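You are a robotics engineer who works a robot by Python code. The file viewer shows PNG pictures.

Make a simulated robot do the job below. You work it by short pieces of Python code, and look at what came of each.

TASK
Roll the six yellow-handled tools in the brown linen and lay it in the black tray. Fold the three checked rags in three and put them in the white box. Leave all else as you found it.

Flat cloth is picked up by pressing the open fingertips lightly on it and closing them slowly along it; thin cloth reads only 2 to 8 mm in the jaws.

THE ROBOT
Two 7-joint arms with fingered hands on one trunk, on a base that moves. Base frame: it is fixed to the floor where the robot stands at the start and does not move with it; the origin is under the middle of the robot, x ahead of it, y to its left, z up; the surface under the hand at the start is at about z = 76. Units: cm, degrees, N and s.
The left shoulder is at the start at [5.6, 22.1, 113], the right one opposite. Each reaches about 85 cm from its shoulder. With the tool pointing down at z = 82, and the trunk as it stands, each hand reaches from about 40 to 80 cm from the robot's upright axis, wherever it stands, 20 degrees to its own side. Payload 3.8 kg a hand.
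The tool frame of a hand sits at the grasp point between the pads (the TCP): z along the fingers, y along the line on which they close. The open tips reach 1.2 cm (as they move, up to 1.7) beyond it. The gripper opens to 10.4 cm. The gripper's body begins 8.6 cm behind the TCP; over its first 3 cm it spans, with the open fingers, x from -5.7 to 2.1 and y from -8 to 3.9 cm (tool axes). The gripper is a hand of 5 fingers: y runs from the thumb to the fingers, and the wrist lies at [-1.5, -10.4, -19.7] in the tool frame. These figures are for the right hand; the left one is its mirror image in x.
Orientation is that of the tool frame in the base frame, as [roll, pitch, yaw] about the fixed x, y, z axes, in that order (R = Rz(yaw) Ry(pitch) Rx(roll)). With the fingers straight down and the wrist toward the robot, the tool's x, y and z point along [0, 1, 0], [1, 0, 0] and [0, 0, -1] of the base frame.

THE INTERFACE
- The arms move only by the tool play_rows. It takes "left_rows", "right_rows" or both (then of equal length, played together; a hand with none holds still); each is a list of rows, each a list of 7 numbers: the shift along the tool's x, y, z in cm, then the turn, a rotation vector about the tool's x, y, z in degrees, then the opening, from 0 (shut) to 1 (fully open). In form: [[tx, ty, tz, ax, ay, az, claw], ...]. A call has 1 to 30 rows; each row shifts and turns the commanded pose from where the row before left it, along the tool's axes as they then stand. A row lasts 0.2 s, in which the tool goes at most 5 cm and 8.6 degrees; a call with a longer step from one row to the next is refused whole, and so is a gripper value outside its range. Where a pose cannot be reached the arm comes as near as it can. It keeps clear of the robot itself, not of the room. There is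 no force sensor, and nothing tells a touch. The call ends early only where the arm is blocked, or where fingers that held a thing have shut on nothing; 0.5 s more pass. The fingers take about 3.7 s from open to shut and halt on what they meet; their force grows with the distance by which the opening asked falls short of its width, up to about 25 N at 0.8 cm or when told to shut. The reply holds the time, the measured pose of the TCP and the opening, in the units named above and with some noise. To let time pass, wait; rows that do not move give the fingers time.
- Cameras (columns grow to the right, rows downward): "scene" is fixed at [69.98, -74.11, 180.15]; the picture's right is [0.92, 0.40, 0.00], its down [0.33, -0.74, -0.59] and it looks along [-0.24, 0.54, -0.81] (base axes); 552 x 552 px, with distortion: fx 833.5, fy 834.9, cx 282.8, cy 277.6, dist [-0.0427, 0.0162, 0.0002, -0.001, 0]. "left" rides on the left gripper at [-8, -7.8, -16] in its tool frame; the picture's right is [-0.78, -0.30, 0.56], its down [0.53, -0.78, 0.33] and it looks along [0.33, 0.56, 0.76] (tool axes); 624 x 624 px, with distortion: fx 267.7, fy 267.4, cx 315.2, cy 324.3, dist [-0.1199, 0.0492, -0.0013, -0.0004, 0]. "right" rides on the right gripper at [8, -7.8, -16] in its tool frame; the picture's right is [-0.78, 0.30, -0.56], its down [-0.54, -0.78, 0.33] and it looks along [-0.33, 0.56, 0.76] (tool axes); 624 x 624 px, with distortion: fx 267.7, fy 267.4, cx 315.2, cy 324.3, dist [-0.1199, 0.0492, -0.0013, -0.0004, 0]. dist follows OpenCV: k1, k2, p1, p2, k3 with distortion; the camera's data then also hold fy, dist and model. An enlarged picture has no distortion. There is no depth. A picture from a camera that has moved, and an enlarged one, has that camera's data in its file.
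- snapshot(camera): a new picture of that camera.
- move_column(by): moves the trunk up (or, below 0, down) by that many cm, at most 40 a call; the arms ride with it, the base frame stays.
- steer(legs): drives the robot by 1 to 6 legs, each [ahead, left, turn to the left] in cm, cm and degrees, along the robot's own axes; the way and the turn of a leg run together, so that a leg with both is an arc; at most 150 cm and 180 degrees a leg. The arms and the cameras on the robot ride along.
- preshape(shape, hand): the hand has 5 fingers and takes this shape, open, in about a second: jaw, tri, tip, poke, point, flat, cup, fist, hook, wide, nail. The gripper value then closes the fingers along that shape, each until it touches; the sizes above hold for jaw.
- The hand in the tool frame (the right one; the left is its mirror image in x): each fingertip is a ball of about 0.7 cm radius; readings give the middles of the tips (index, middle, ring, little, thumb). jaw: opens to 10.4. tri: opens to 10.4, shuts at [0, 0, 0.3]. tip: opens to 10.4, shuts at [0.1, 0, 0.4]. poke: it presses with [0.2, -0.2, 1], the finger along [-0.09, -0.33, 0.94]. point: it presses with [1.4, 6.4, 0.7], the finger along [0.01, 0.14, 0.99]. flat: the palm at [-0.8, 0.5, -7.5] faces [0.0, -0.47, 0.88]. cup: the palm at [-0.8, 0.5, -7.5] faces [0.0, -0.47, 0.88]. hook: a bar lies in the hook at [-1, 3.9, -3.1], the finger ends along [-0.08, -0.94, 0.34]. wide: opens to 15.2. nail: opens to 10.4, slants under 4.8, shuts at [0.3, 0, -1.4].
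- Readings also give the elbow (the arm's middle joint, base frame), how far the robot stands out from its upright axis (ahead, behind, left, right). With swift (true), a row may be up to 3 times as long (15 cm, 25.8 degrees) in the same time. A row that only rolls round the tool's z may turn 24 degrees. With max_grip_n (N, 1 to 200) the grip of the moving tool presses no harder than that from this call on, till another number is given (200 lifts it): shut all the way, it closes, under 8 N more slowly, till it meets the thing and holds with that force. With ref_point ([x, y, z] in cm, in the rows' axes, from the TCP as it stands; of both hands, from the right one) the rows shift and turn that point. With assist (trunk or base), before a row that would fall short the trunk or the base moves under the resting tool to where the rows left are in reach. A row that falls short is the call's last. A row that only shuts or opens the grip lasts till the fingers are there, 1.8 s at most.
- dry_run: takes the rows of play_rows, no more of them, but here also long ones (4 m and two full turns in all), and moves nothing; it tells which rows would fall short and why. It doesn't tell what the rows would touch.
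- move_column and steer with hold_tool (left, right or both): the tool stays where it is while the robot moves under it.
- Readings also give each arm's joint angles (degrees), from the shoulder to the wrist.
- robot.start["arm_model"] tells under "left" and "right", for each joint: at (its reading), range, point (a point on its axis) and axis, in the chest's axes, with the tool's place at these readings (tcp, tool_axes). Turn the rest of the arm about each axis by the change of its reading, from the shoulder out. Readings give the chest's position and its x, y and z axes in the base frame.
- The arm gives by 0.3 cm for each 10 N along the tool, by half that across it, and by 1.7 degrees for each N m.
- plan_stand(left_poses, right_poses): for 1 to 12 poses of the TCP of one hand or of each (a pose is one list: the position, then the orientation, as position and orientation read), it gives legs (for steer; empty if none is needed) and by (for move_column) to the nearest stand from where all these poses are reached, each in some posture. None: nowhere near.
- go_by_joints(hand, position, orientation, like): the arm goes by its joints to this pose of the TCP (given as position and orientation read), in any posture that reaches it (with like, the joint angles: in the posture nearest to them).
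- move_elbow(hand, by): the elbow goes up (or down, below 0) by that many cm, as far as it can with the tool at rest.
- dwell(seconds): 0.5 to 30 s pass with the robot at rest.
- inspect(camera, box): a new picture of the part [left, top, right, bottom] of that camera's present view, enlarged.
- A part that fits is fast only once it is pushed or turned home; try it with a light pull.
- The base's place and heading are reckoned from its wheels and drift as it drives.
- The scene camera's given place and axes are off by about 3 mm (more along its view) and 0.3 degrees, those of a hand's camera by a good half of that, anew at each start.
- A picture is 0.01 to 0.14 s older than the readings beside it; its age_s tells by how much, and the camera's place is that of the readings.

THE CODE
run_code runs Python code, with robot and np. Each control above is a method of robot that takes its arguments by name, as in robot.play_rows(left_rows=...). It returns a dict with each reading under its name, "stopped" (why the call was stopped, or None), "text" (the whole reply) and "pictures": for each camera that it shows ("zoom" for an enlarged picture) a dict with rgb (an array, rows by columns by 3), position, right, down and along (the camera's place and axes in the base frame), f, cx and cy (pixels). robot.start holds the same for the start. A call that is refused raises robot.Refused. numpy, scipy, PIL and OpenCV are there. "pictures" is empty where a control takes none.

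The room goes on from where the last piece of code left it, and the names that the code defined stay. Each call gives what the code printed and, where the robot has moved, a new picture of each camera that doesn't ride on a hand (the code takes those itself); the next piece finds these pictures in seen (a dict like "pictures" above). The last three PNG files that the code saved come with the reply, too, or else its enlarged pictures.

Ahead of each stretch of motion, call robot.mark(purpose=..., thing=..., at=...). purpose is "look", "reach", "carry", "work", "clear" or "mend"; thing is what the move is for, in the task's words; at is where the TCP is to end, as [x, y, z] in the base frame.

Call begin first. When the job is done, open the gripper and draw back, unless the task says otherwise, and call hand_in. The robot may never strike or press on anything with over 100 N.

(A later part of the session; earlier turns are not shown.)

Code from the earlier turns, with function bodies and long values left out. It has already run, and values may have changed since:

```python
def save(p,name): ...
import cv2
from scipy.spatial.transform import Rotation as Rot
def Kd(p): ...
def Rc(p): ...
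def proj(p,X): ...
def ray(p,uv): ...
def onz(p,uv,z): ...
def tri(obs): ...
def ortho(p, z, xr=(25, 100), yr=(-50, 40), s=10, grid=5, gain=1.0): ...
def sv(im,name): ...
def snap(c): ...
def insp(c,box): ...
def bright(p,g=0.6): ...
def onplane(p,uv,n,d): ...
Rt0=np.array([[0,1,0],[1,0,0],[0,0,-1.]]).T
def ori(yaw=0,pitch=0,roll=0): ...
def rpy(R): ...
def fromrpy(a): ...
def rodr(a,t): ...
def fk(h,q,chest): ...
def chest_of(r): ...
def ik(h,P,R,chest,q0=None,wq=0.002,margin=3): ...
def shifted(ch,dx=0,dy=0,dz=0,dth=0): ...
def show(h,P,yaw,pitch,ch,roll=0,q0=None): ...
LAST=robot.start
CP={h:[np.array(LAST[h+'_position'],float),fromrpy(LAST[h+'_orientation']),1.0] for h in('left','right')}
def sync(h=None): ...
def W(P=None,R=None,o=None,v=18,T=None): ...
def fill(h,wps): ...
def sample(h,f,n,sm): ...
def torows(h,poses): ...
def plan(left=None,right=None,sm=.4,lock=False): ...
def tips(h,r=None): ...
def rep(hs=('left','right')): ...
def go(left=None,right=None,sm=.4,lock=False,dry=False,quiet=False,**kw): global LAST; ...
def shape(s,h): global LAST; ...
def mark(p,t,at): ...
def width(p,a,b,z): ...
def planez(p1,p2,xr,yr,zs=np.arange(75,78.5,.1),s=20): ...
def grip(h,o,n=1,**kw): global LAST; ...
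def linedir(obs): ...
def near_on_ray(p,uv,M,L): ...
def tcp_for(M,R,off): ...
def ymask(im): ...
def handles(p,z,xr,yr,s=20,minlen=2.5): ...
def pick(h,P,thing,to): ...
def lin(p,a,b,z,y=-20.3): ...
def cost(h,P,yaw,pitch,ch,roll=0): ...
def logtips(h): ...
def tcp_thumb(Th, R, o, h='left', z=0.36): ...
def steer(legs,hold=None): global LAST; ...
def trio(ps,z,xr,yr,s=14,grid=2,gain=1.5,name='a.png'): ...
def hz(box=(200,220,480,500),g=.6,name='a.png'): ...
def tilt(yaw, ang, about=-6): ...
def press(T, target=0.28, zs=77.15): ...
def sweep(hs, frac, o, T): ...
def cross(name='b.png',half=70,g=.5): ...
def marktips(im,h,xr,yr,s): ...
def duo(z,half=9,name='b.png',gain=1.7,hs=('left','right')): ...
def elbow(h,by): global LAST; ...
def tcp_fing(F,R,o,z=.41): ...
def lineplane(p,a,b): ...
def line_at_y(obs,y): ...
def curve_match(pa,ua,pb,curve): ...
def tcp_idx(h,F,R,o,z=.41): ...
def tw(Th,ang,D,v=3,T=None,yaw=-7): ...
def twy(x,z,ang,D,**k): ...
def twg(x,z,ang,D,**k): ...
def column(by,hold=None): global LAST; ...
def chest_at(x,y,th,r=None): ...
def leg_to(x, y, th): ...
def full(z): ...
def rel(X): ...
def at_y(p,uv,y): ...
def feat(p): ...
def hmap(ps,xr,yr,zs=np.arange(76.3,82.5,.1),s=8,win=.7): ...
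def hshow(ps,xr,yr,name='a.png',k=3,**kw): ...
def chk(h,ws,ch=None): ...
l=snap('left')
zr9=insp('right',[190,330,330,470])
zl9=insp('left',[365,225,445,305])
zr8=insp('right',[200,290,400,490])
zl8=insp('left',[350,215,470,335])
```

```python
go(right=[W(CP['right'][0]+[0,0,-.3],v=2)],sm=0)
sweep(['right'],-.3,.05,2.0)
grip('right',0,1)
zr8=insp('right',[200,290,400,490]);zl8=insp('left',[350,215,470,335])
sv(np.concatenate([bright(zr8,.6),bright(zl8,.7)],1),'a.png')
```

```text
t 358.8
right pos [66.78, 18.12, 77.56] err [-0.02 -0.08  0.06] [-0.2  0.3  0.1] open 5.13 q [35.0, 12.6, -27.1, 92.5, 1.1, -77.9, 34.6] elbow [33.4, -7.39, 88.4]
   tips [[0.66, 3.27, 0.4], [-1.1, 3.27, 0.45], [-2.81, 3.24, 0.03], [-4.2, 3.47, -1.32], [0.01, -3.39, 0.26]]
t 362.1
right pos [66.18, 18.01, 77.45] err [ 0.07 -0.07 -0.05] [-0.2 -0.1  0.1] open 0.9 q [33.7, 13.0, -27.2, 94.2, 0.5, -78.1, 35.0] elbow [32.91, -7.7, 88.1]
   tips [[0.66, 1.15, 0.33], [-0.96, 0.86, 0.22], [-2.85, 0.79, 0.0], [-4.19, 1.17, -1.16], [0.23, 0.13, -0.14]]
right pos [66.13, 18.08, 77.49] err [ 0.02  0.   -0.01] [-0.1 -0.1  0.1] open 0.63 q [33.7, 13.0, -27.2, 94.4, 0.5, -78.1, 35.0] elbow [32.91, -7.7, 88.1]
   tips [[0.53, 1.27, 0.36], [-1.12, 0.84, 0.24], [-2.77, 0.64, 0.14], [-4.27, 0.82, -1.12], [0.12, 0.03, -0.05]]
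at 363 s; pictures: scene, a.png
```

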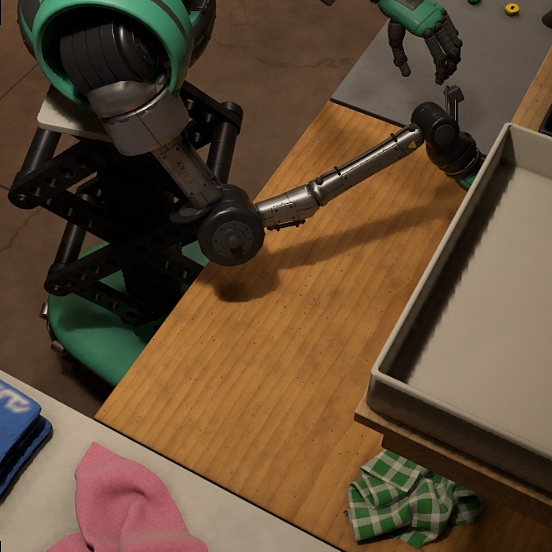

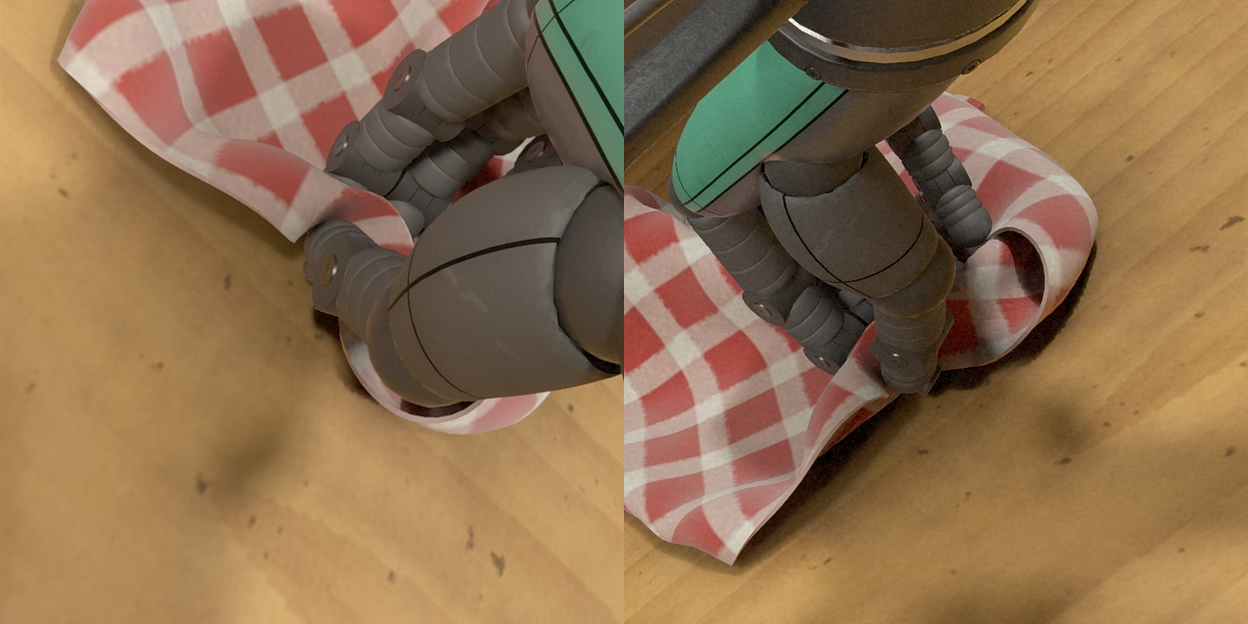

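```python
def chest22(x,y,th,dz=0):
    Rz=Rot.from_euler('z',th,degrees=True).as_matrix()
    return Rz@np.array([-2.95,0,136.15+dz])+[x,y,0],Rz
def test(stand,yc,dz=0,verbose=False):
    ch=chest22(*stand,dz);worst=0
    for h,s in (('left',1),('right',-1)):
        q=None
        for P,yaw,pi in [((50,yc+s*12,115),-5-s*12,40),((56,yc+s*12,77.6),-5-s*12,0),((36,yc+s*12,79),-5-s*12,0),((47,yc+s*12,79),-5-s*12,-25),((36,yc+s*12,80),-5-s*12,45),((60,-22+s*10,128),-5-s*12,20),((76+s,-23+s*10,116),-5-s*12,10),((76+s,-23+s*10,126),-5-s*12,10)]:
            q,e,pts=ik(h,np.array(P,float),ori(yaw,pi),ch,q)
            if verbose: print(h[0],P,yaw,pi,round(e,1),q.round(0),pts[3].round(0))
            worst=max(worst,e)
    return round(worst,1)
for st in [(0,-3,-10),(0,-3,-15),(3,-4,-12),(3,-4,-18),(6,-4,-15),(-2,-4,-15)]:
    print(st,[test(st,yc) for yc in (-10,-15,-20)])
test((3,-4,-15),-15,verbose=True)
```

```text
(0, -3, -10) [np.float64(2.5), np.float64(2.5), np.float64(11.8)]
(0, -3, -15) [np.float64(12.4), np.float64(11.8), np.float64(10.8)]
(3, -4, -12) [np.float64(0.8), np.float64(0.8), np.float64(0.8)]
(3, -4, -18) [np.float64(2.5), np.float64(2.5), np.float64(11.9)]
(6, -4, -15) [np.float64(3.1), np.float64(1.1), np.float64(0.0)]
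(-2, -4, -15) [np.float64(11.3), np.float64(10.8), np.float64(10.0)]
l (50, -3, 115) -17 40 0.0 [ 24.  55. -52. 139. -20. -69.  75.] [ 24.  37. 120.]
l (56, -3, 77.6) -17 0 0.0 [ 30.  25. -62.  64.   9. -38.  56.] [ 27.  23. 113.]
l (36, -3, 79) -17 0 0.0 [  7.  36. -64. 102. -15. -57.  75.] [ 18.  31. 111.]
l (47, -3, 79) -17 -25 0.0 [ 27.  23. -53.  72.  29. -65.  38.] [ 26.  22. 112.]
l (36, -3, 80) -17 45 0.0 [  18.   30. -100.   79.  -70.  -81.  131.] [ 20.  27. 111.]
l (60, -12, 128) -17 20 0.0 [ 68.  30. -53. 106.  27. -87.  52.] [ 37.  23. 128.]
l (77, -13, 116) -17 10 0.0 [ 74.   9. -53.  42.  34. -57.  28.] [ 38.  12. 130.]
l (77, -13, 126) -17 10 0.0 [ 84.   7. -51.  39.  37. -65.  24.] [ 38.  11. 135.]
r (50, -27, 115) 7 40 0.0 [  7.  30. -20. 124.  14. -42.  19.] [  1. -40. 111.]
r (56, -27, 77.6) 7 0 0.0 [ 37.  -1. -29.  29.  27. -27. -13.] [ 18. -29. 114.]
r (36, -27, 79) 7 0 0.0 [-10.  16. -19.  94.  13. -42.  -3.] [ -6. -32. 108.]
r (47, -27, 79) 7 -25 0.0 [ 30.   0. -22.  47.  13. -64.  -6.] [ 15. -29. 112.]
r (36, -27, 80) 7 45 0.0 [-17.  20. -24.  76.  11.  29.   2.] [ -9. -33. 109.]
r (60, -32, 128) 7 20 0.0 [ 54.  22. -24.  93.  37. -76.   8.] [ 19. -41. 122.]
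r (75, -33, 116) 7 10 1.5 [ 82.  -4. -21.  11.  34. -44. -20.] [ 27. -30. 135.]
r (75, -33, 126) 7 10 1.7 [ 91.  -4. -19.  11.  32. -52. -17.] [ 27. -30. 139.]
at 363 s; pictures: none, as the robot has not moved
```

```python
mark('carry','red checked rag',[51,-22,110])
wr=[W([64,17.5,82],v=8),W([57.5,15,88],ori(20,15),v=12)];wl=[W([47,40,90],ori(-5,25),v=8)]
go(right=wr,left=wl,dry=True)
ok=go(right=wr,left=wl)
if ok and LAST['right_opening']>.15:
    column(22)
    steer([leg_to(3,-2.5,-10)])
r=snap('right');l=snap('left')
sv(np.concatenate([bright(l,.6),bright(r,.6)],1),'a.png')
```

```text
9 rows; every row is in reach
left fingertips at the last pose, as now bent (base frame): [[50.1, 39.1, 90.8], [50.3, 40.8, 90.8], [50.2, 42.5, 91.2], [50.1, 43.9, 92.4], [44.1, 40.2, 88.1]]
right fingertips at the last pose, as now bent (base frame): [[58.6, 15.9, 87.7], [58.7, 14.2, 87.8], [59.1, 12.5, 87.8], [59.4, 11.2, 89.1], [57.5, 15.1, 87.8]]
t 365.2
left pos [46.97, 39.96, 89.81] err [-0.03 -0.04 -0.19] [0.1 0.3 0.1] open 5.22 q [15.7, 56.7, -23.2, 137.8, 22.8, -52.0, 37.7] elbow [1.59, 59.22, 96.6]
   tips [[-0.58, 3.32, 0.4], [1.06, 3.32, 0.41], [2.79, 3.3, 0.02], [4.17, 3.64, -1.14], [-0.06, -3.38, 0.29]]
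right pos [57.5, 14.95, 87.75] err [ 0.   -0.05 -0.25] [-0.5  0.1 -0.3] open 0.27 q [20.0, 23.6, -23.9, 130.1, 1.9, -83.2, 31.2] elbow [28.22, -14.81, 86.89]
   tips [[1.01, 1.2, 0.41], [-1.1, 0.62, 0.2], [-2.82, 0.53, 0.05], [-4.22, 0.54, -1.18], [0.45, 0.09, 0.01]]
None [-43.1, 2.6] [2.92, 11.54, 136.1] [[0.9536, 0.301, -0.0027], [-0.301, 0.9536, -0.0001], [0.0026, 0.0009, 1.0]] [54.0, 36.0, 51.0, 36.0]
left pos [47.0, 39.98, 111.68] err [0. 0. 0.] [0. 0. 0.] open 5.22 q [11.6, 47.1, -23.8, 128.0, 25.9, -52.2, 27.3] elbow [0.29, 55.5, 116.31]
   tips [[-0.58, 3.32, 0.4], [1.06, 3.32, 0.41], [2.79, 3.3, 0.02], [4.17, 3.64, -1.14], [-0.06, -3.38, 0.29]]
right pos [57.54, 14.99, 109.58] err [0. 0. 0.] [0. 0. 0.] open 0.27 q [14.1, 15.9, -20.7, 120.0, 0.7, -79.0, 24.1] elbow [24.6, -12.21, 109.29]
   tips [[1.01, 1.2, 0.41], [-1.1, 0.62, 0.2], [-2.82, 0.53, 0.05], [-4.22, 0.54, -1.18], [0.45, 0.09, 0.01]]
None [3.01, -2.95, -9.0] [0.21, -2.41, 136.09] [54.0, 37.0, 50.0, 36.0]
left pos [52.42, 3.31, 111.81] err [0. 0. 0.] [0. 0. 0.] open 5.22 q [11.7, 47.1, -23.7, 128.1, 26.0, -52.3, 27.3] elbow [17.71, 38.2, 116.3]
   tips [[-0.58, 3.32, 0.4], [1.06, 3.32, 0.41], [2.79, 3.3, 0.02], [4.17, 3.64, -1.14], [-0.06, -3.38, 0.29]]
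right pos [50.64, -23.79, 109.72] err [0. 0. 0.] [0. 0. 0.] open 0.27 q [14.3, 15.9, -20.7, 120.1, 0.8, -79.2, 24.1] elbow [9.11, -33.1, 109.3]
   tips [[1.01, 1.2, 0.41], [-1.1, 0.62, 0.2], [-2.82, 0.53, 0.05], [-4.22, 0.54, -1.18], [0.43, 0.14, -0.15]]
at 373 s; pictures: scene, a.png
```

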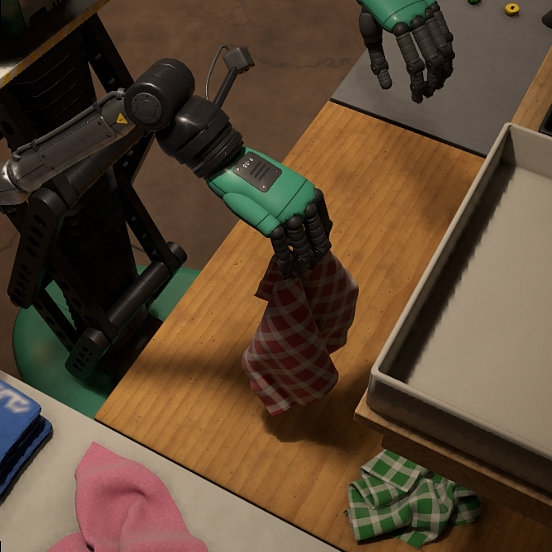

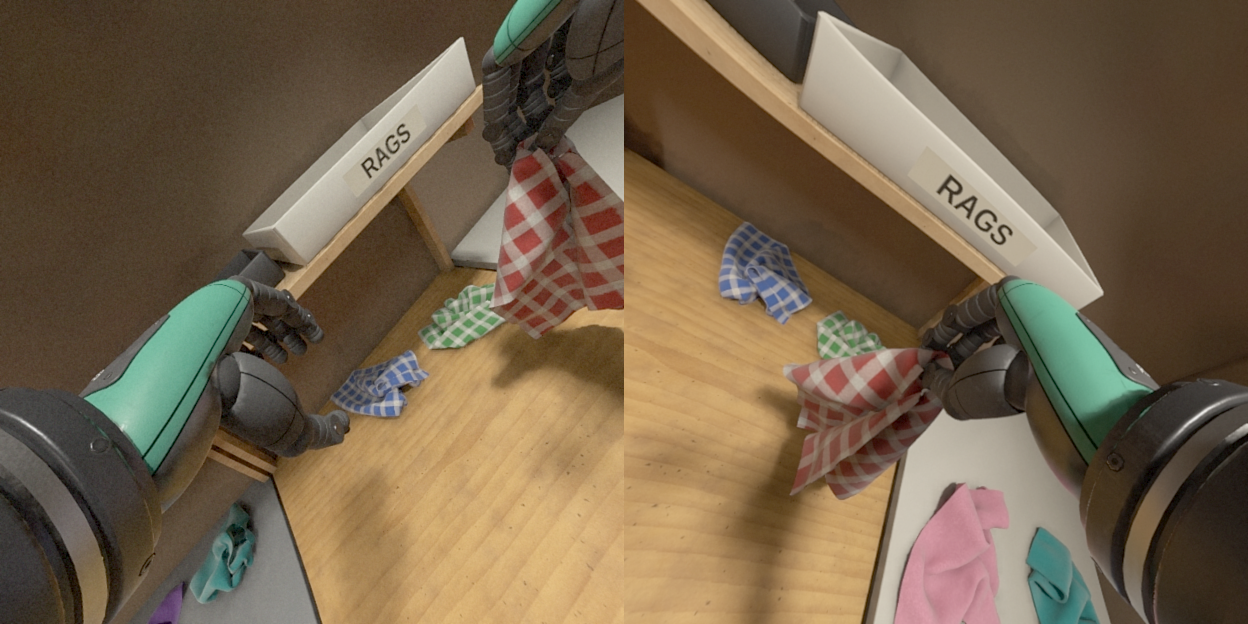

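```python
zs=insp('scene',[210,240,395,425]);zl=insp('left',[424,140,624,340]);zr=insp('right',[150,335,330,515])
sv(bright(zs,.45),'a.png');sv(bright(zl,.6),'b.png');sv(bright(zr,.6),'c.png')
```

```text
at 375 s; pictures: a.png, b.png, c.png
```

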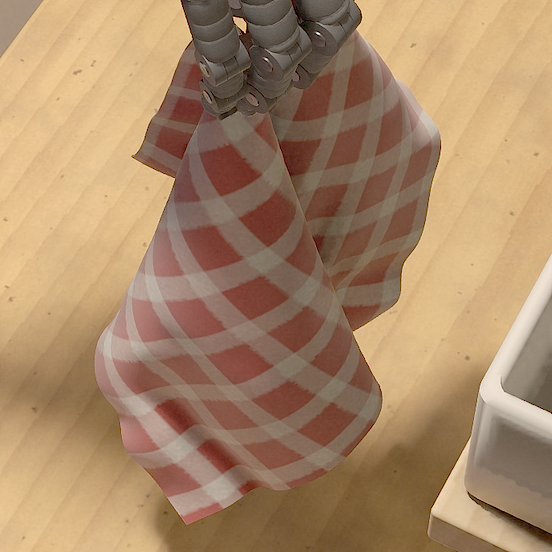

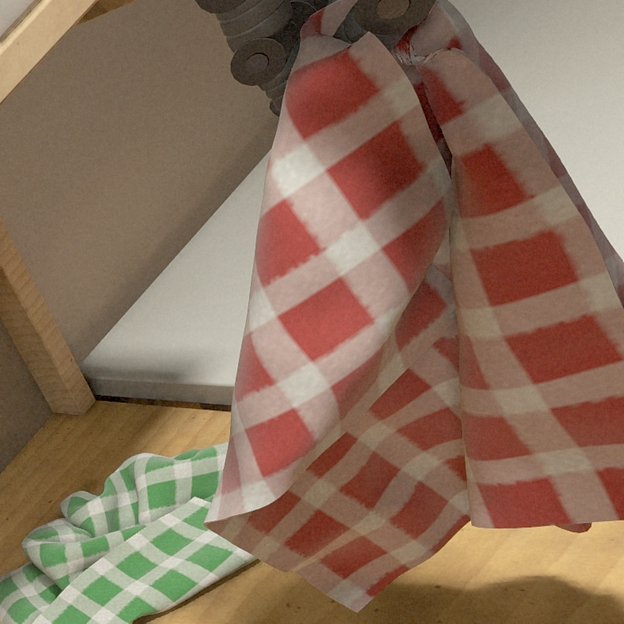

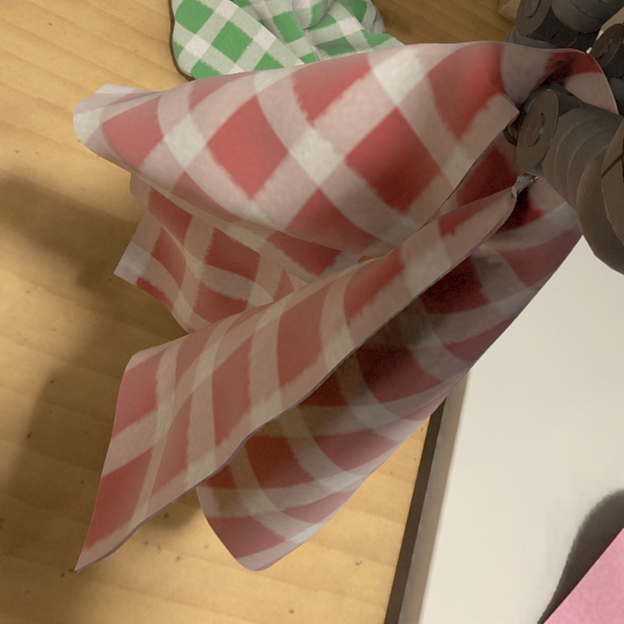

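```python
print('K1',tri([(zr,(76,570)),(zs,(132,157))]))
print('K1 fold',tri([(zr,(130,357)),(zl,(471,525))]))
print('cone tip',tri([(zr,(75,120)),(zl,(207,520))]),tri([(zr,(100,87)),(zl,(205,523)),(zs,(438,132))]))
print('K3',tri([(zr,(115,272)),(zl,(360,612))]))
print('K4',tri([(zs,(188,523)),(zl,(585,530))]),tri([(zs,(188,523)),(zr,(255,570))]))
zs2=insp('scene',[300,240,380,350]);zl2=insp('left',[474,230,574,340]);zr2=insp('right',[150,345,240,435])
sv(bright(zs2,.4),'a.png');sv(bright(zl2,.6),'b.png');sv(bright(zr2,.6),'c.png')
```

```text
K1 (array([ 42.89, -20.64,  94.54]), [0.29, 0.29])
K1 fold (array([ 48.7 , -20.15,  92.89]), [0.04, 0.04])
cone tip (array([ 53.62, -15.29,  97.37]), [0.57, 0.57]) (array([ 54.55, -15.7 ,  96.71]), [0.09, 0.17, 0.25])
K3 (array([ 53.28, -19.78,  86.07]), [0.07, 0.07])
K4 (array([ 49.25, -29.48,  81.83]), [0.24, 0.24]) (array([ 47.14, -29.73,  80.76]), [1.79, 1.79])
at 375 s; pictures: a.png, b.png, c.png
```

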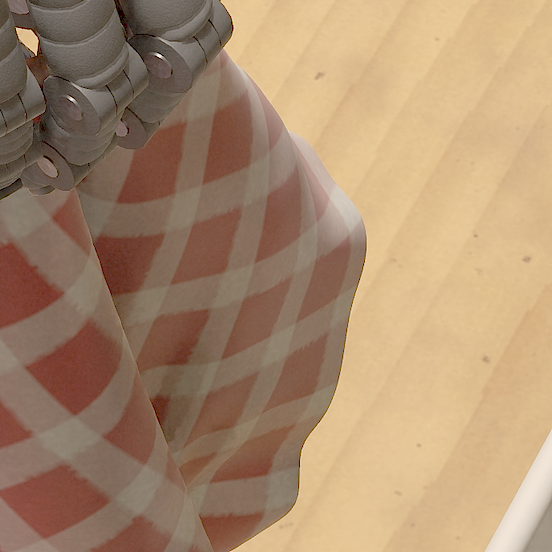

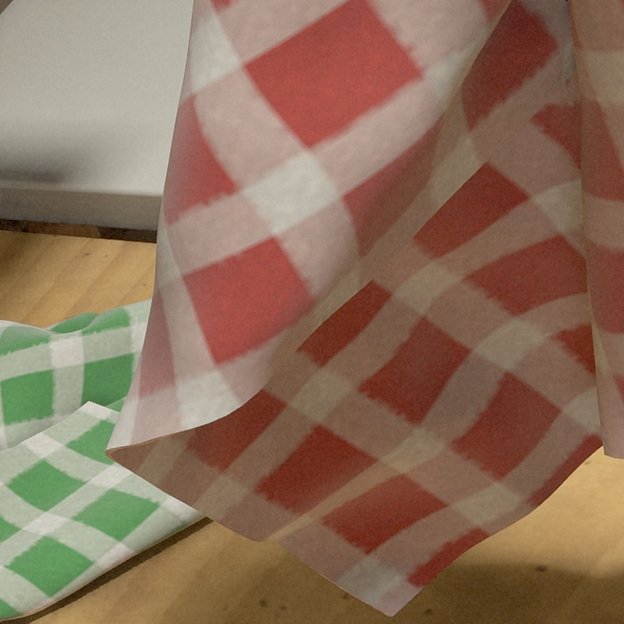

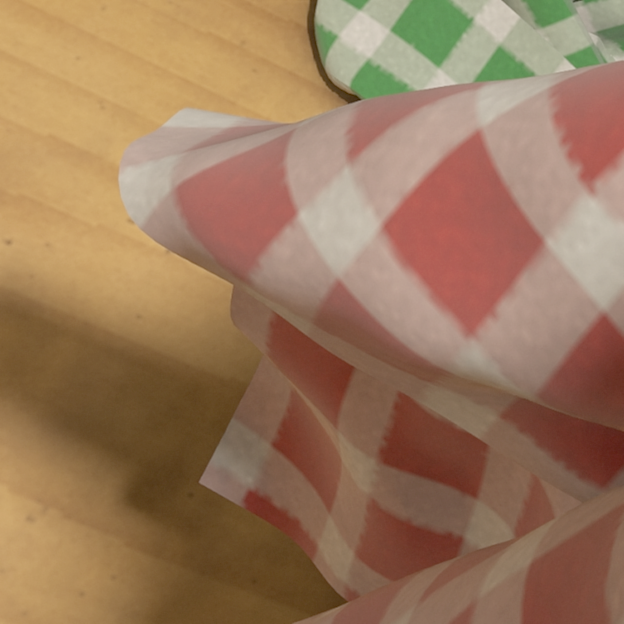

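```python
pts_={'K3':((200,482),(392,616)),'hem1':((232,420),(340,580)),'hem2':((262,355),(268,541)),'hem3':((233,320),(215,520)),'x1':((328,540),(495,500)),'x2':((352,468),(410,455)),'e2':((318,568),(520,517))}
for k,(a_,b_) in pts_.items(): print(k,tri([(zr2,a_),(zl2,b_)]))
def plane_view(p,o,ex,ey,xr,yr,s=30,g=.6,grid=1):
    o,ex,ey=[np.array(v,float) for v in (o,ex,ey)]
    Wd=int((xr[1]-xr[0])*s);H=int((yr[1]-yr[0])*s)
    A,B=np.meshgrid(xr[0]+(np.arange(Wd)+.5)/s,yr[1]-(np.arange(H)+.5)/s)
    uv=proj(p,o+A.reshape(-1,1)*ex+B.reshape(-1,1)*ey).reshape(H,Wd,2).astype('float32')
    im=cv2.remap(bright(p,g),uv[...,0],uv[...,1],cv2.INTER_CUBIC);ov=im.copy()
    for a in np.arange(np.ceil(xr[0]),xr[1],grid):
        c=int((a-xr[0])*s);cv2.line(ov,(c,0),(c,H),(0,255,255),1);[cv2.putText(I,'%g'%a,(c+2,12),0,.4,(255,255,255),1) for I in (im,ov)]
    for b in np.arange(np.ceil(yr[0]),yr[1],grid):
        r_=int((yr[1]-b)*s);cv2.line(ov,(0,r_),(Wd,r_),(0,255,255),1);[cv2.putText(I,'%g'%b,(2,r_-2),0,.4,(255,255,255),1) for I in (im,ov)]
    return cv2.addWeighted(im,.75,ov,.25,0)
sv(np.concatenate([plane_view(q_,(53.3,0,0),(0,-1,0),(0,0,1),(13,27),(84,100),s=36) for q_ in (zl2,zr2)],1),'a.png')
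```

```text
K3 (array([ 53.31, -19.77,  86.03]), [0.0, 0.0])
hem1 (array([ 54.12, -19.67,  87.32]), [0.02, 0.02])
hem2 (array([ 55.1 , -19.47,  88.73]), [0.15, 0.15])
hem3 (array([ 54.95, -18.39,  90.8 ]), [0.44, 0.44])
x1 (array([ 51.99, -21.99,  88.4 ]), [0.15, 0.15])
x2 (array([ 52.86, -21.5 ,  90.31]), [0.05, 0.05])
e2 (array([ 51.71, -22.17,  87.64]), [0.15, 0.15])
at 375 s; pictures: a.png
```

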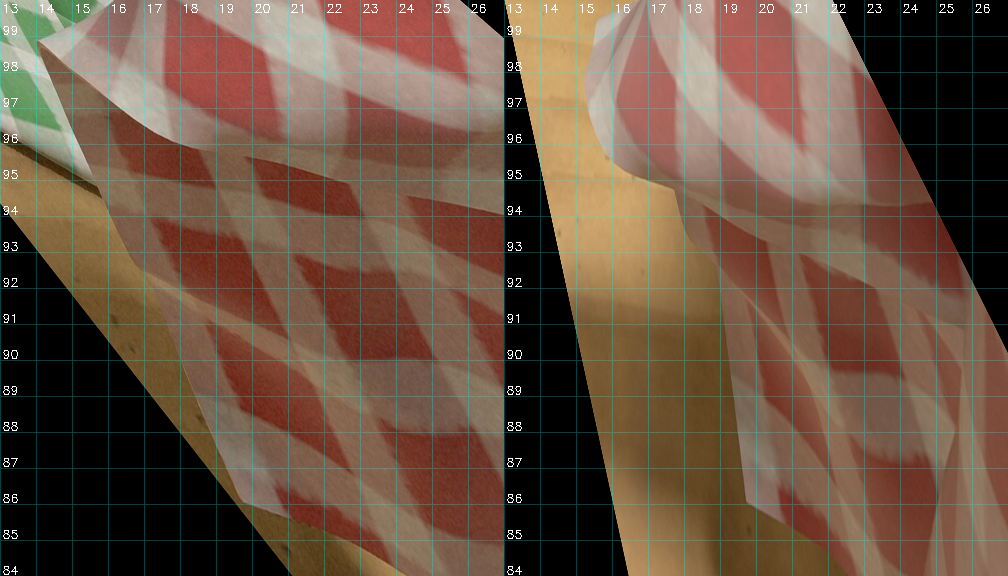

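```python
Rr=Rot.from_euler('z',48,degrees=True).as_matrix()@CP['right'][1]
print(Rot.from_matrix(CP['right'][1]@Rt0.T).as_euler('ZYX',degrees=True))
chk('left',[((50,0,105),-15,12,-40),((48,-4,99),0,0,-80),((48.6,-12.5,97.5),0,-15,-85)])
wr=[W([51,-16,120],Rr,v=8)];wl=[W([48.5,-2.5,99.5],ori(0,-10,-80),.45,v=10)]
go(right=wr,left=wl,dry=True,lock=True)
mark('reach','red checked rag',[48.5,-2.5,99.5])
go(right=wr,left=wl,lock=True)
r=snap('right');l=snap('left')
sv(np.concatenate([bright(l,.6),bright(r,.6)],1),'a.png')
```

```text
[ -6.7482766  -14.49990973  -0.20658001]
l [50, 0, 105] -15 12 -40 err 0.00 [  3.  41. -20. 115.  55. -39.  29.] elbow [ 15.  36. 114.] wrist [ 41.  17. 117.]
l [48, -4, 99] 0 0 -80 err 0.00 [-10.  10.  -6.  95.  94. -37.  -5.] elbow [  6.  24. 107.] wrist [ 38.  16. 101.]
l [48.6, -12.5, 97.5] 0 -15 -85 err 0.00 [ -4.   2. -13.  88.  77. -33.  18.] elbow [  9.  19. 107.] wrist [ 39.   7. 100.]
14 rows; every row is in reach
left fingertips at the last pose, as now bent (base frame): [[51.9, -2.8, 99.4], [51.6, -2.5, 97.8], [51.3, -1.9, 96.2], [51.4, -0.4, 95.0], [45.2, -2.6, 100.0]]
right fingertips at the last pose, as now bent (base frame): [[51.4, -14.2, 119.9], [52.3, -16.2, 120.0], [53.3, -17.6, 120.0], [54.1, -18.8, 121.3], [51.0, -15.4, 120.1]]
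t 378.3
left pos [48.51, -2.37, 99.47] err [ 0.01  0.13 -0.03] [-0.  0. -0.] open 4.71 q [-5.7, 29.2, -19.0, 98.3, 97.9, -24.8, 15.2] elbow [10.01, 32.2, 110.0]
   tips [[-0.58, 2.99, 0.4], [1.06, 3.02, 0.39], [2.79, 3.03, 0.01], [4.25, 3.24, -1.22], [0.04, -3.2, 0.35]]
right pos [51.01, -15.85, 120.04] err [0.01 0.15 0.04] [ 0.   0.3 -0.3] open 0.27 q [35.2, 17.9, -18.4, 111.2, 49.4, -85.6, -11.1] elbow [17.6, -35.62, 114.69]
   tips [[1.06, 1.07, 0.47], [-1.01, 0.68, 0.17], [-2.82, 0.53, 0.05], [-4.22, 0.54, -1.18], [0.24, 0.17, -0.1]]
at 380 s; pictures: scene, a.png
```

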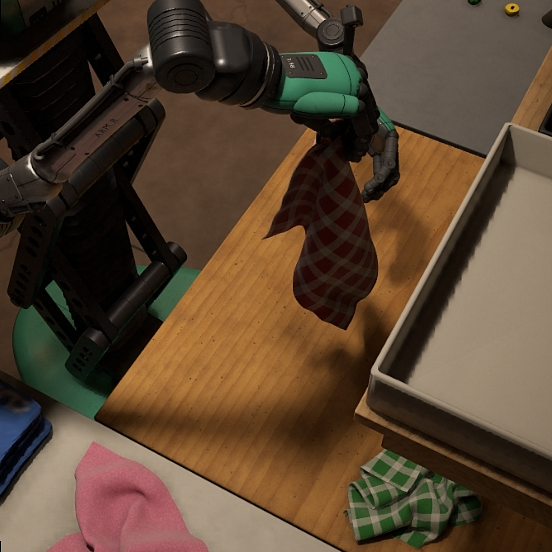

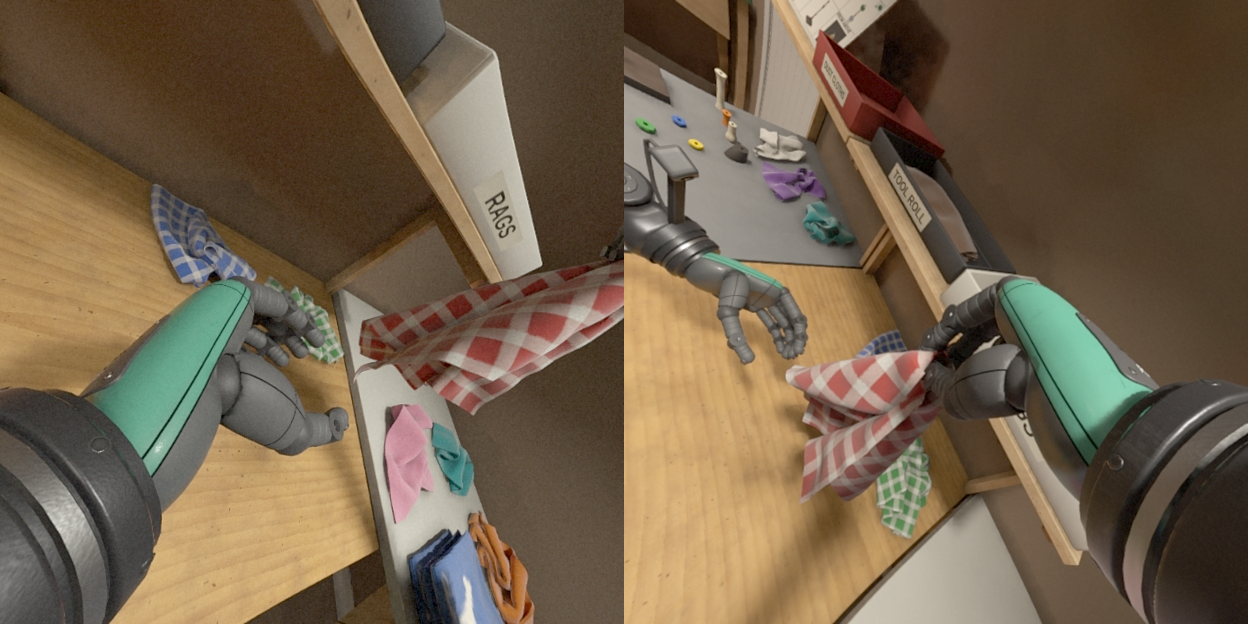

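```python
zl2=insp('left',[340,310,440,410]);zr2=insp('right',[150,360,240,450])
sv(np.concatenate([bright(zl2,.6),bright(zr2,.6)],1),'a.png')
zt=insp('right',[270,160,380,270]);sv(bright(zt,.45),'b.png')
```

```text
at 380 s; pictures: a.png, b.png
```

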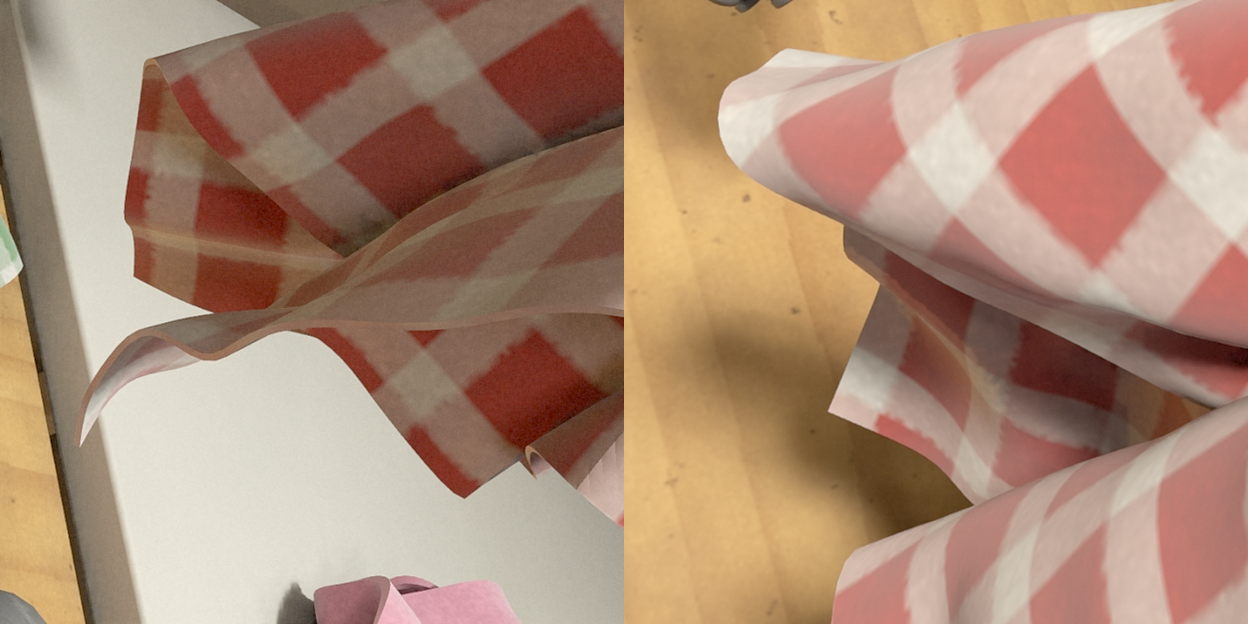

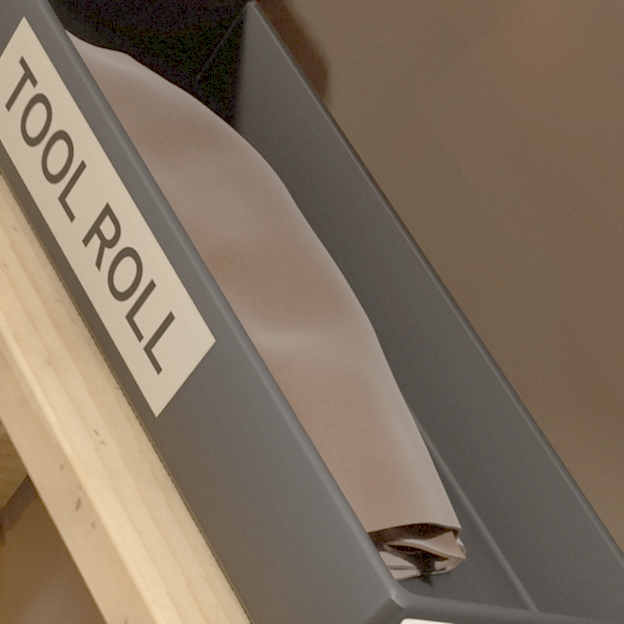

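```python
for k,(a_,b_) in {'K3':((204,411),(79,447)),'h1':((228,356),(88,385)),'h2':((256,287),(128,338)),'h3':((222,255),(212,357)),'e2':((345,497),(185,335))}.items(): print(k,tri([(zr2,a_),(zl2,b_)]))
print(zl2['position'],tips('left').round(1))
```

```text
K3 (array([ 49.74, -11.73,  95.84]), [0.02, 0.02])
h1 (array([ 50.34, -11.02,  96.75]), [0.12, 0.12])
h2 (array([ 50.63, -10.24,  98.25]), [0.02, 0.02])
h3 (array([49.66, -9.76, 99.88]), [0.0, 0.0])
e2 (array([ 51.5 , -14.53,  96.87]), [0.3, 0.3])
[ 42.69  11.98 111.29] [[51.5 -2.9 99.4]
 [51.3 -2.6 97.9]
 [51.  -1.9 96.2]
 [51.  -0.4 95. ]
 [45.3 -2.7 99.9]]
at 380 s; pictures: none, as the robot has not moved
```

```python
mark('reach','red checked rag',[50.7,-12.2,97.7])
go(left=[W([50.3,-7,97.9],ori(0,0,-88),.36,v=9),W([50.7,-12.2,97.75],o=.3,v=6)])
zl2=insp('left',[270,320,400,450]);zr2=insp('right',[140,350,250,460])
sv(np.concatenate([bright(zl2,.6),bright(zr2,.6)],1),'a.png');print(tips('left').round(1))
```

```text
t 382.0
left pos [50.75, -12.04, 97.75] err [0.05 0.16 0.  ] [-0.1  0.1 -0.1] open 3.3 q [1.9, 6.2, -17.4, 77.2, 116.3, -30.1, -24.4] elbow [11.7, 20.6, 107.11]
   tips [[-0.56, 2.37, 0.44], [1.09, 2.31, 0.32], [2.85, 2.3, 0.02], [4.34, 2.68, -1.15], [-0.03, -2.24, 0.3]]
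[[ 53.1 -12.5  98.3]
 [ 53.1 -12.3  96.6]
 [ 53.  -12.   94.9]
 [ 53.4 -10.8  93.4]
 [ 48.5 -12.3  97.8]]
at 382 s; pictures: scene, a.png
```

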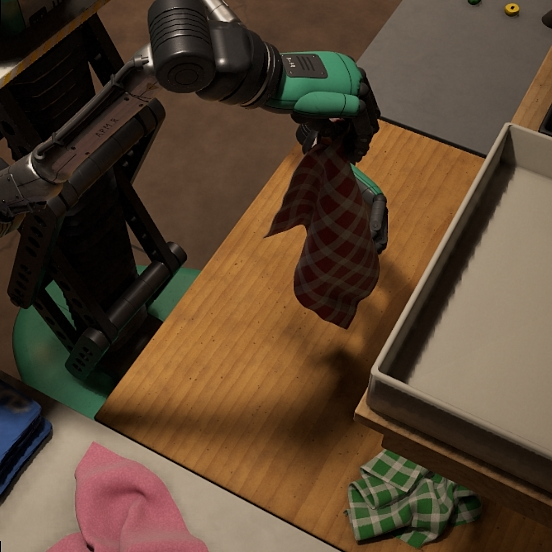

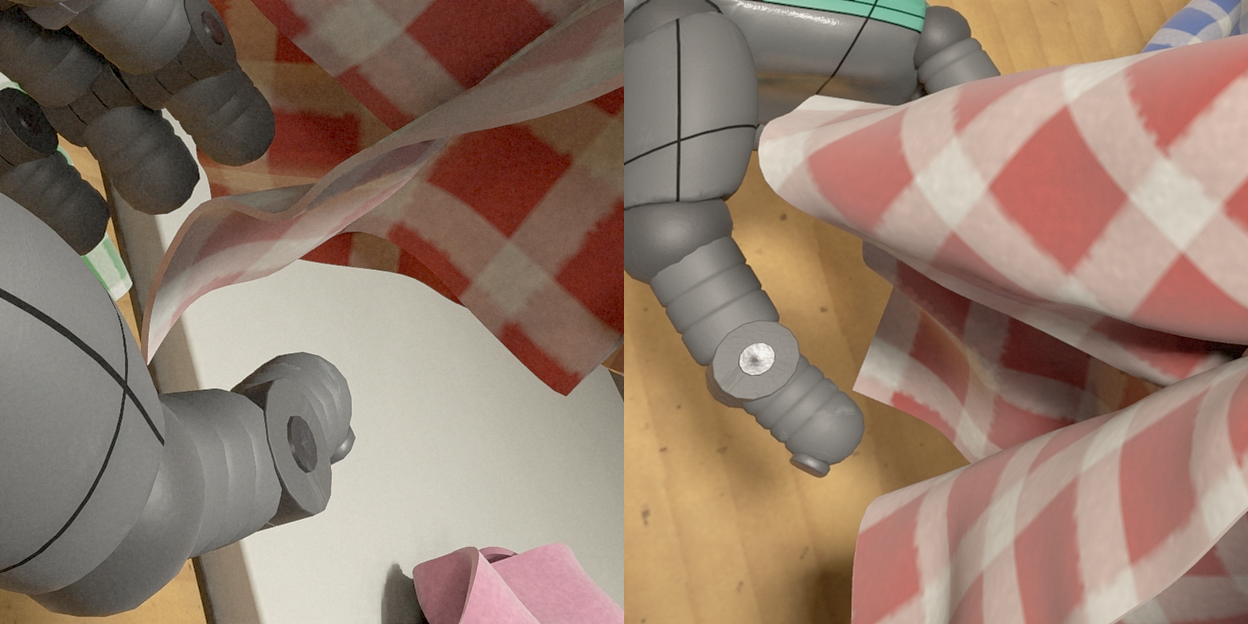

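```python
grip('left',0,1)
zl2=insp('left',[270,320,400,450]);zr2=insp('right',[140,350,250,460])
sv(np.concatenate([bright(zl2,.6),bright(zr2,.6)],1),'a.png');print(LAST['clock'])
```

```text
left pos [50.74, -12.0, 97.72] err [ 0.04  0.2  -0.03] [-0.   0.1 -0.1] open 0.0 q [1.9, 6.3, -17.4, 77.3, 116.3, -30.0, -24.4] elbow [11.67, 20.7, 107.08]
   tips [[-0.43, 0.59, 0.47], [1.0, 0.03, 0.35], [2.68, 0.04, 0.03], [4.29, 0.07, -1.25], [0.01, -0.55, 0.34]]
384.2
at 386 s; pictures: scene, a.png
```

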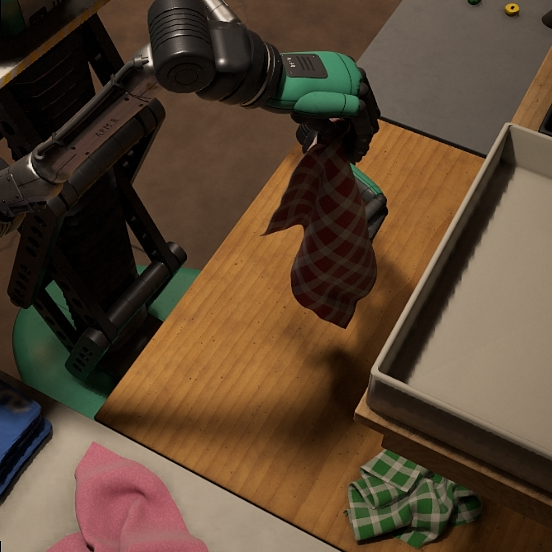

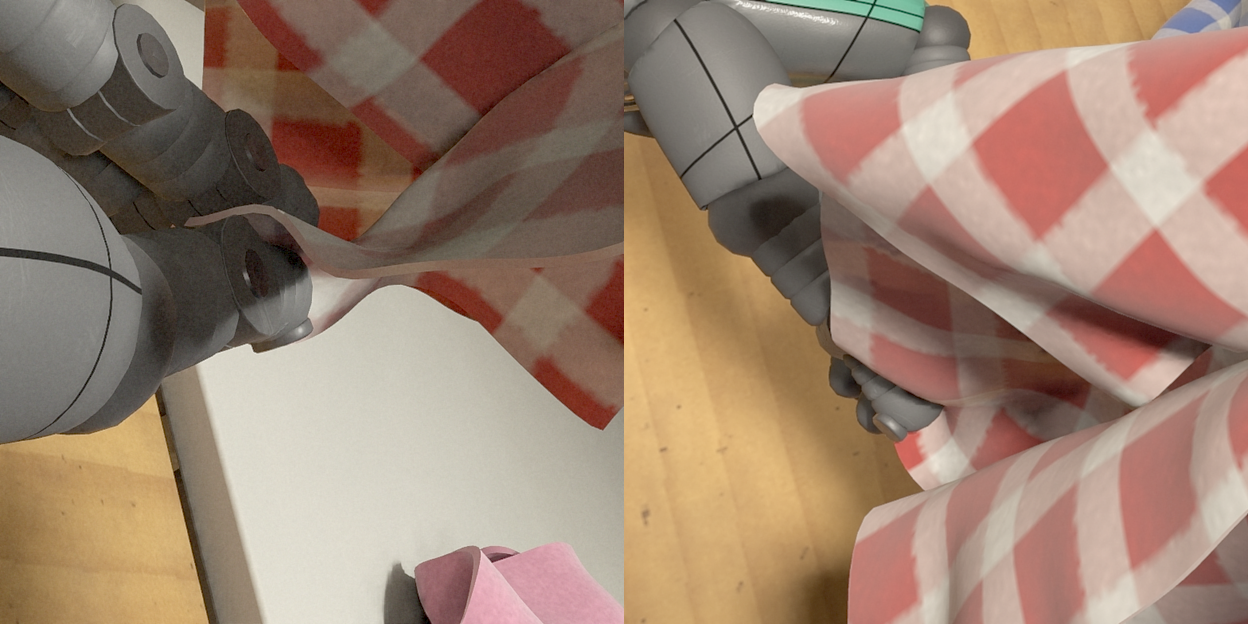

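```python
chk('left',[((49,-6,106),-5,10,-50),((49,1,119),-15,25,0)])
chk('right',[((50,-19,116),35,20,0),((49,-24,104),15,10,45),((49,-17,96),0,0,85),((49,-4,95),0,0,85)])
mark('carry','red checked rag',[49,1,119])
wl=[W([49.5,-5,105],ori(-5,10,-50),v=12),W([49,1,119],ori(-15,25,0),v=12)]
wr=[W([51,-18,119],v=10),W([51,-19,117],v=10)]
go(left=wl,right=wr,lock=True,dry=True)
go(left=wl,right=wr,lock=True)
r=snap('right');l=snap('left')
sv(np.concatenate([bright(l,.6),bright(r,.6)],1),'a.png')
```

```text
l [49, -6, 106] -5 10 -50 err 0.00 [ -6.   1.  -5. 117.  37. -54.  17.] elbow [  7.  19. 107.] wrist [ 38.  11. 116.]
l [49, 1, 119] -15 25 0 err 0.00 [  9.   8. -19. 139.  -6. -85.  15.] elbow [ 15.  21. 108.] wrist [ 32.   7. 132.]
r [50, -19, 116] 35 20 0 err 0.00 [ 21.  21. -12. 118.  47. -75. -13.] elbow [ 12. -36. 111.] wrist [ 37. -30. 131.]
r [49, -24, 104] 15 10 45 err 0.00 [ 15.  14.   4.  89.  71. -78. -15.] elbow [  9. -34. 109.] wrist [ 41. -42. 115.]
r [49, -17, 96] 0 0 85 err 0.00 [ 13.  -1.  13.  62.  87. -73. -19.] elbow [ 10. -26. 108.] wrist [ 39. -37.  96.]
r [49, -4, 95] 0 0 85 err 0.00 [  8. -13.   6.  64.  81. -62. -22.] elbow [  9. -20. 108.] wrist [ 39. -24.  95.]
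14 rows; every row is in reach
left fingertips at the last pose, as now bent (base frame): [[49.6, 0.3, 118.8], [49.5, 2.0, 118.6], [49.8, 3.9, 119.0], [49.8, 5.4, 120.1], [48.9, 1.2, 118.4]]
right fingertips at the last pose, as now bent (base frame): [[51.3, -17.3, 116.9], [52.4, -19.1, 117.0], [53.3, -20.6, 117.1], [54.1, -21.8, 118.3], [51.1, -18.5, 117.2]]
t 389.4
left pos [49.02, 1.21, 119.03] err [0.02 0.21 0.03] [-0.3  0.2 -0.1] open 0.0 q [21.1, 33.8, -30.2, 139.1, 5.9, -84.4, 41.1] elbow [21.31, 31.99, 113.7]
   tips [[-0.73, 0.59, 0.44], [0.92, -0.03, 0.49], [2.68, 0.04, 0.03], [4.29, 0.07, -1.25], [-0.02, -0.4, 0.4]]
right pos [51.04, -18.8, 117.03] err [0.04 0.2  0.03] [ 0.   0.3 -0.3] open 0.27 q [30.3, 20.9, -15.5, 110.4, 51.9, -82.2, -16.2] elbow [15.31, -36.8, 113.8]
   tips [[1.06, 1.07, 0.47], [-1.01, 0.68, 0.17], [-2.82, 0.53, 0.05], [-4.22, 0.54, -1.18], [0.24, 0.17, -0.1]]
at 391 s; pictures: scene, a.png
```

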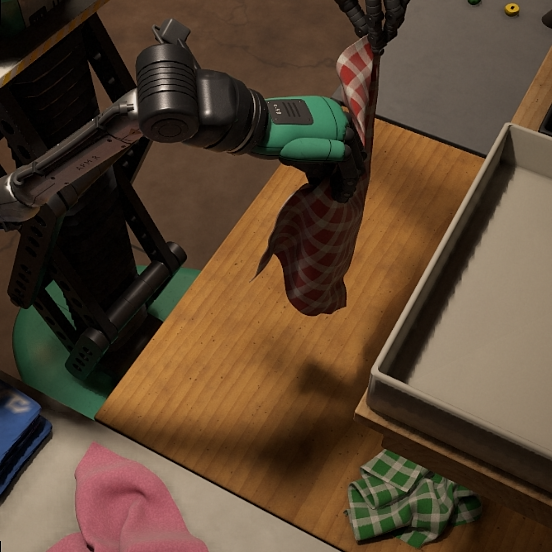

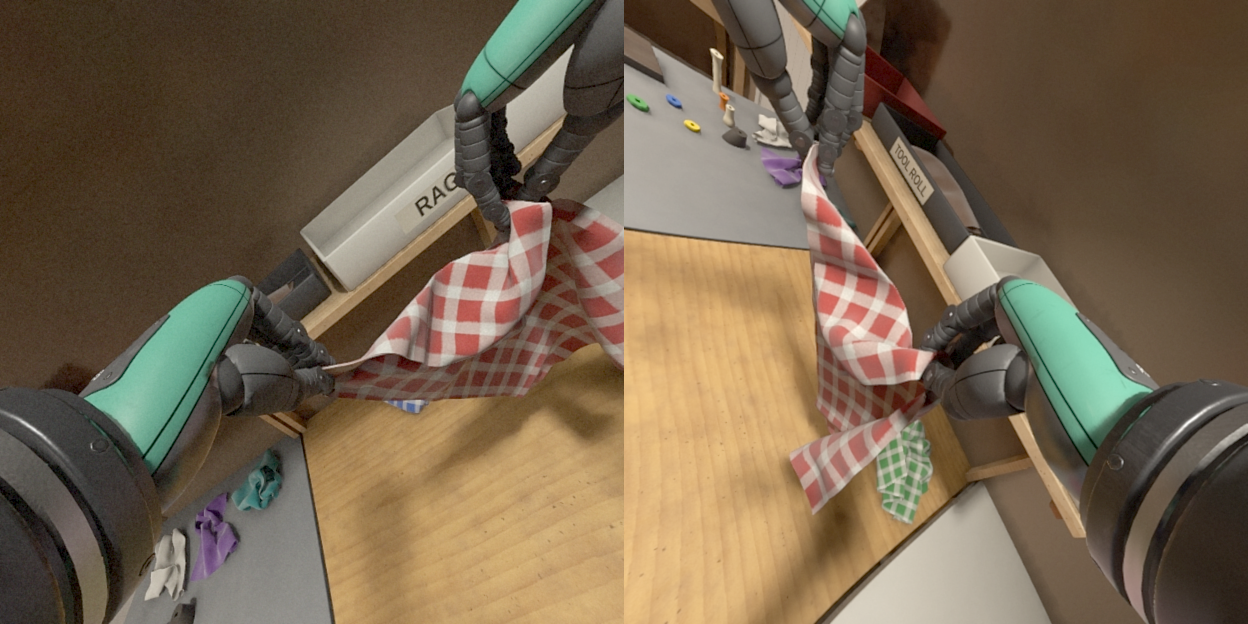

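```python
mark('reach','red checked rag',[47,-16,99])
wr=[W([51,-18.5,117],o=.3,T=.8),W([49.5,-20,112],ori(25,10,25),.45,v=10),W([47,-16,99],ori(0,0,75),.45,v=12)]
go(right=wr,dry=True)
go(right=wr)
r=snap('right');l=snap('left')
sv(np.concatenate([bright(l,.6),bright(r,.6)],1),'a.png')
zs=insp('scene',[280,30,460,280]);sv(bright(zs,.5),'b.png')
```

```text
19 rows; every row is in reach
right fingertips at the last pose, as now bent (base frame): [[48.2, -15.2, 99.9], [47.8, -15.9, 97.9], [47.6, -16.5, 96.3], [47.7, -18.1, 95.3], [47.3, -15.9, 99.3]]
t 395.7
right pos [47.02, -15.87, 99.07] err [0.02 0.13 0.07] [-0.1  0.1 -0. ] open 4.56 q [3.3, 12.3, -4.6, 84.2, 90.4, -57.9, -5.6] elbow [4.21, -31.3, 107.69]
   tips [[0.59, 2.97, 0.37], [-1.12, 2.98, 0.39], [-2.83, 3.02, 0.09], [-4.25, 3.31, -1.23], [0.0, -3.07, 0.3]]
at 398 s; pictures: scene, a.png, b.png
```

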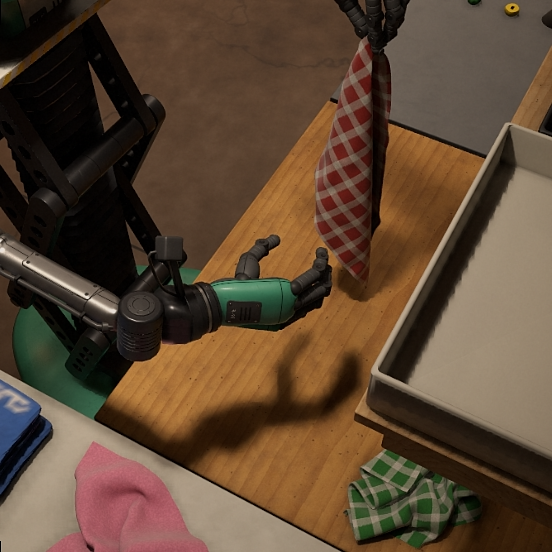

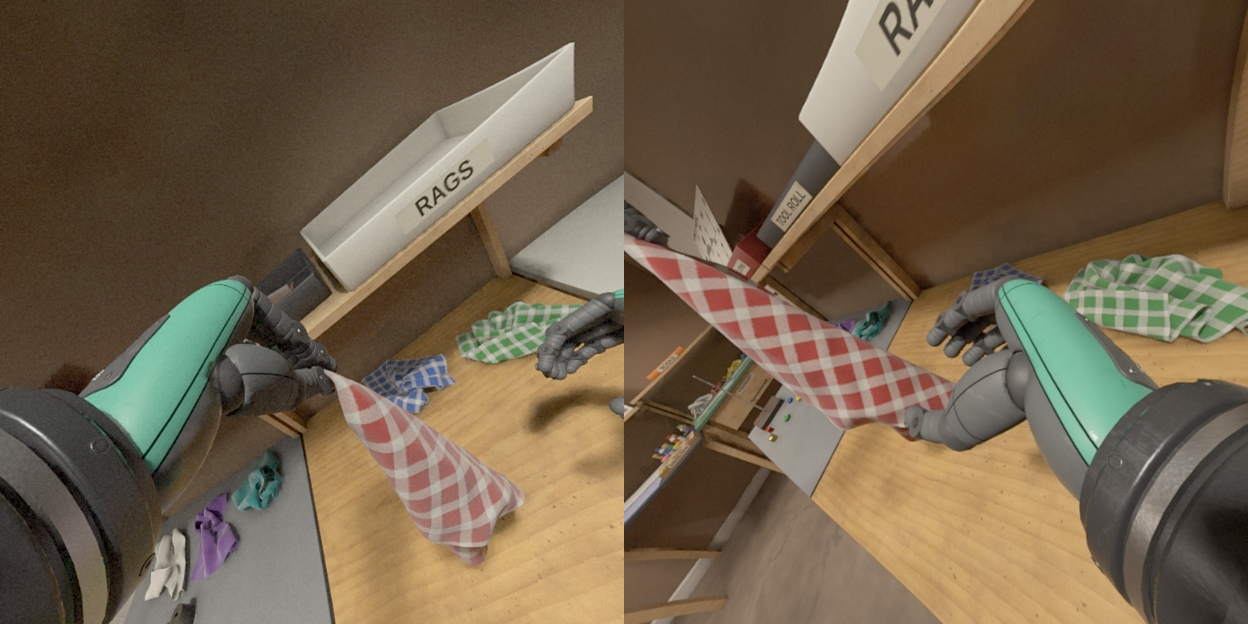

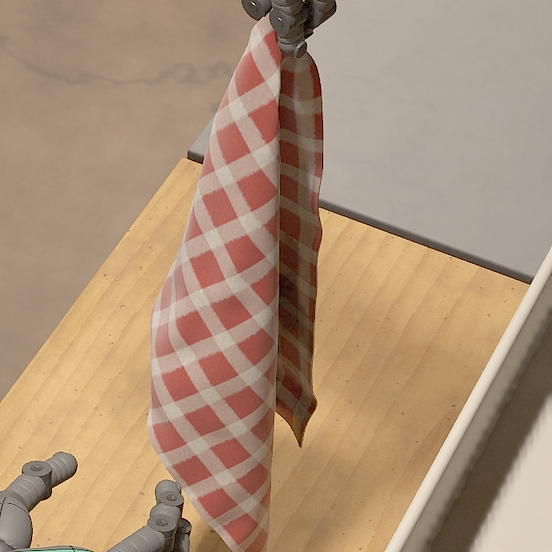

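```python
zs=insp('scene',[300,170,420,290]);zl=insp('left',[410,445,540,575]);zr=insp('right',[170,300,350,480])
sv(bright(zs,.45),'a.png');sv(bright(zl,.6),'b.png');sv(bright(zr,.6),'c.png')
```

```text
at 401 s; pictures: a.png, b.png, c.png
```

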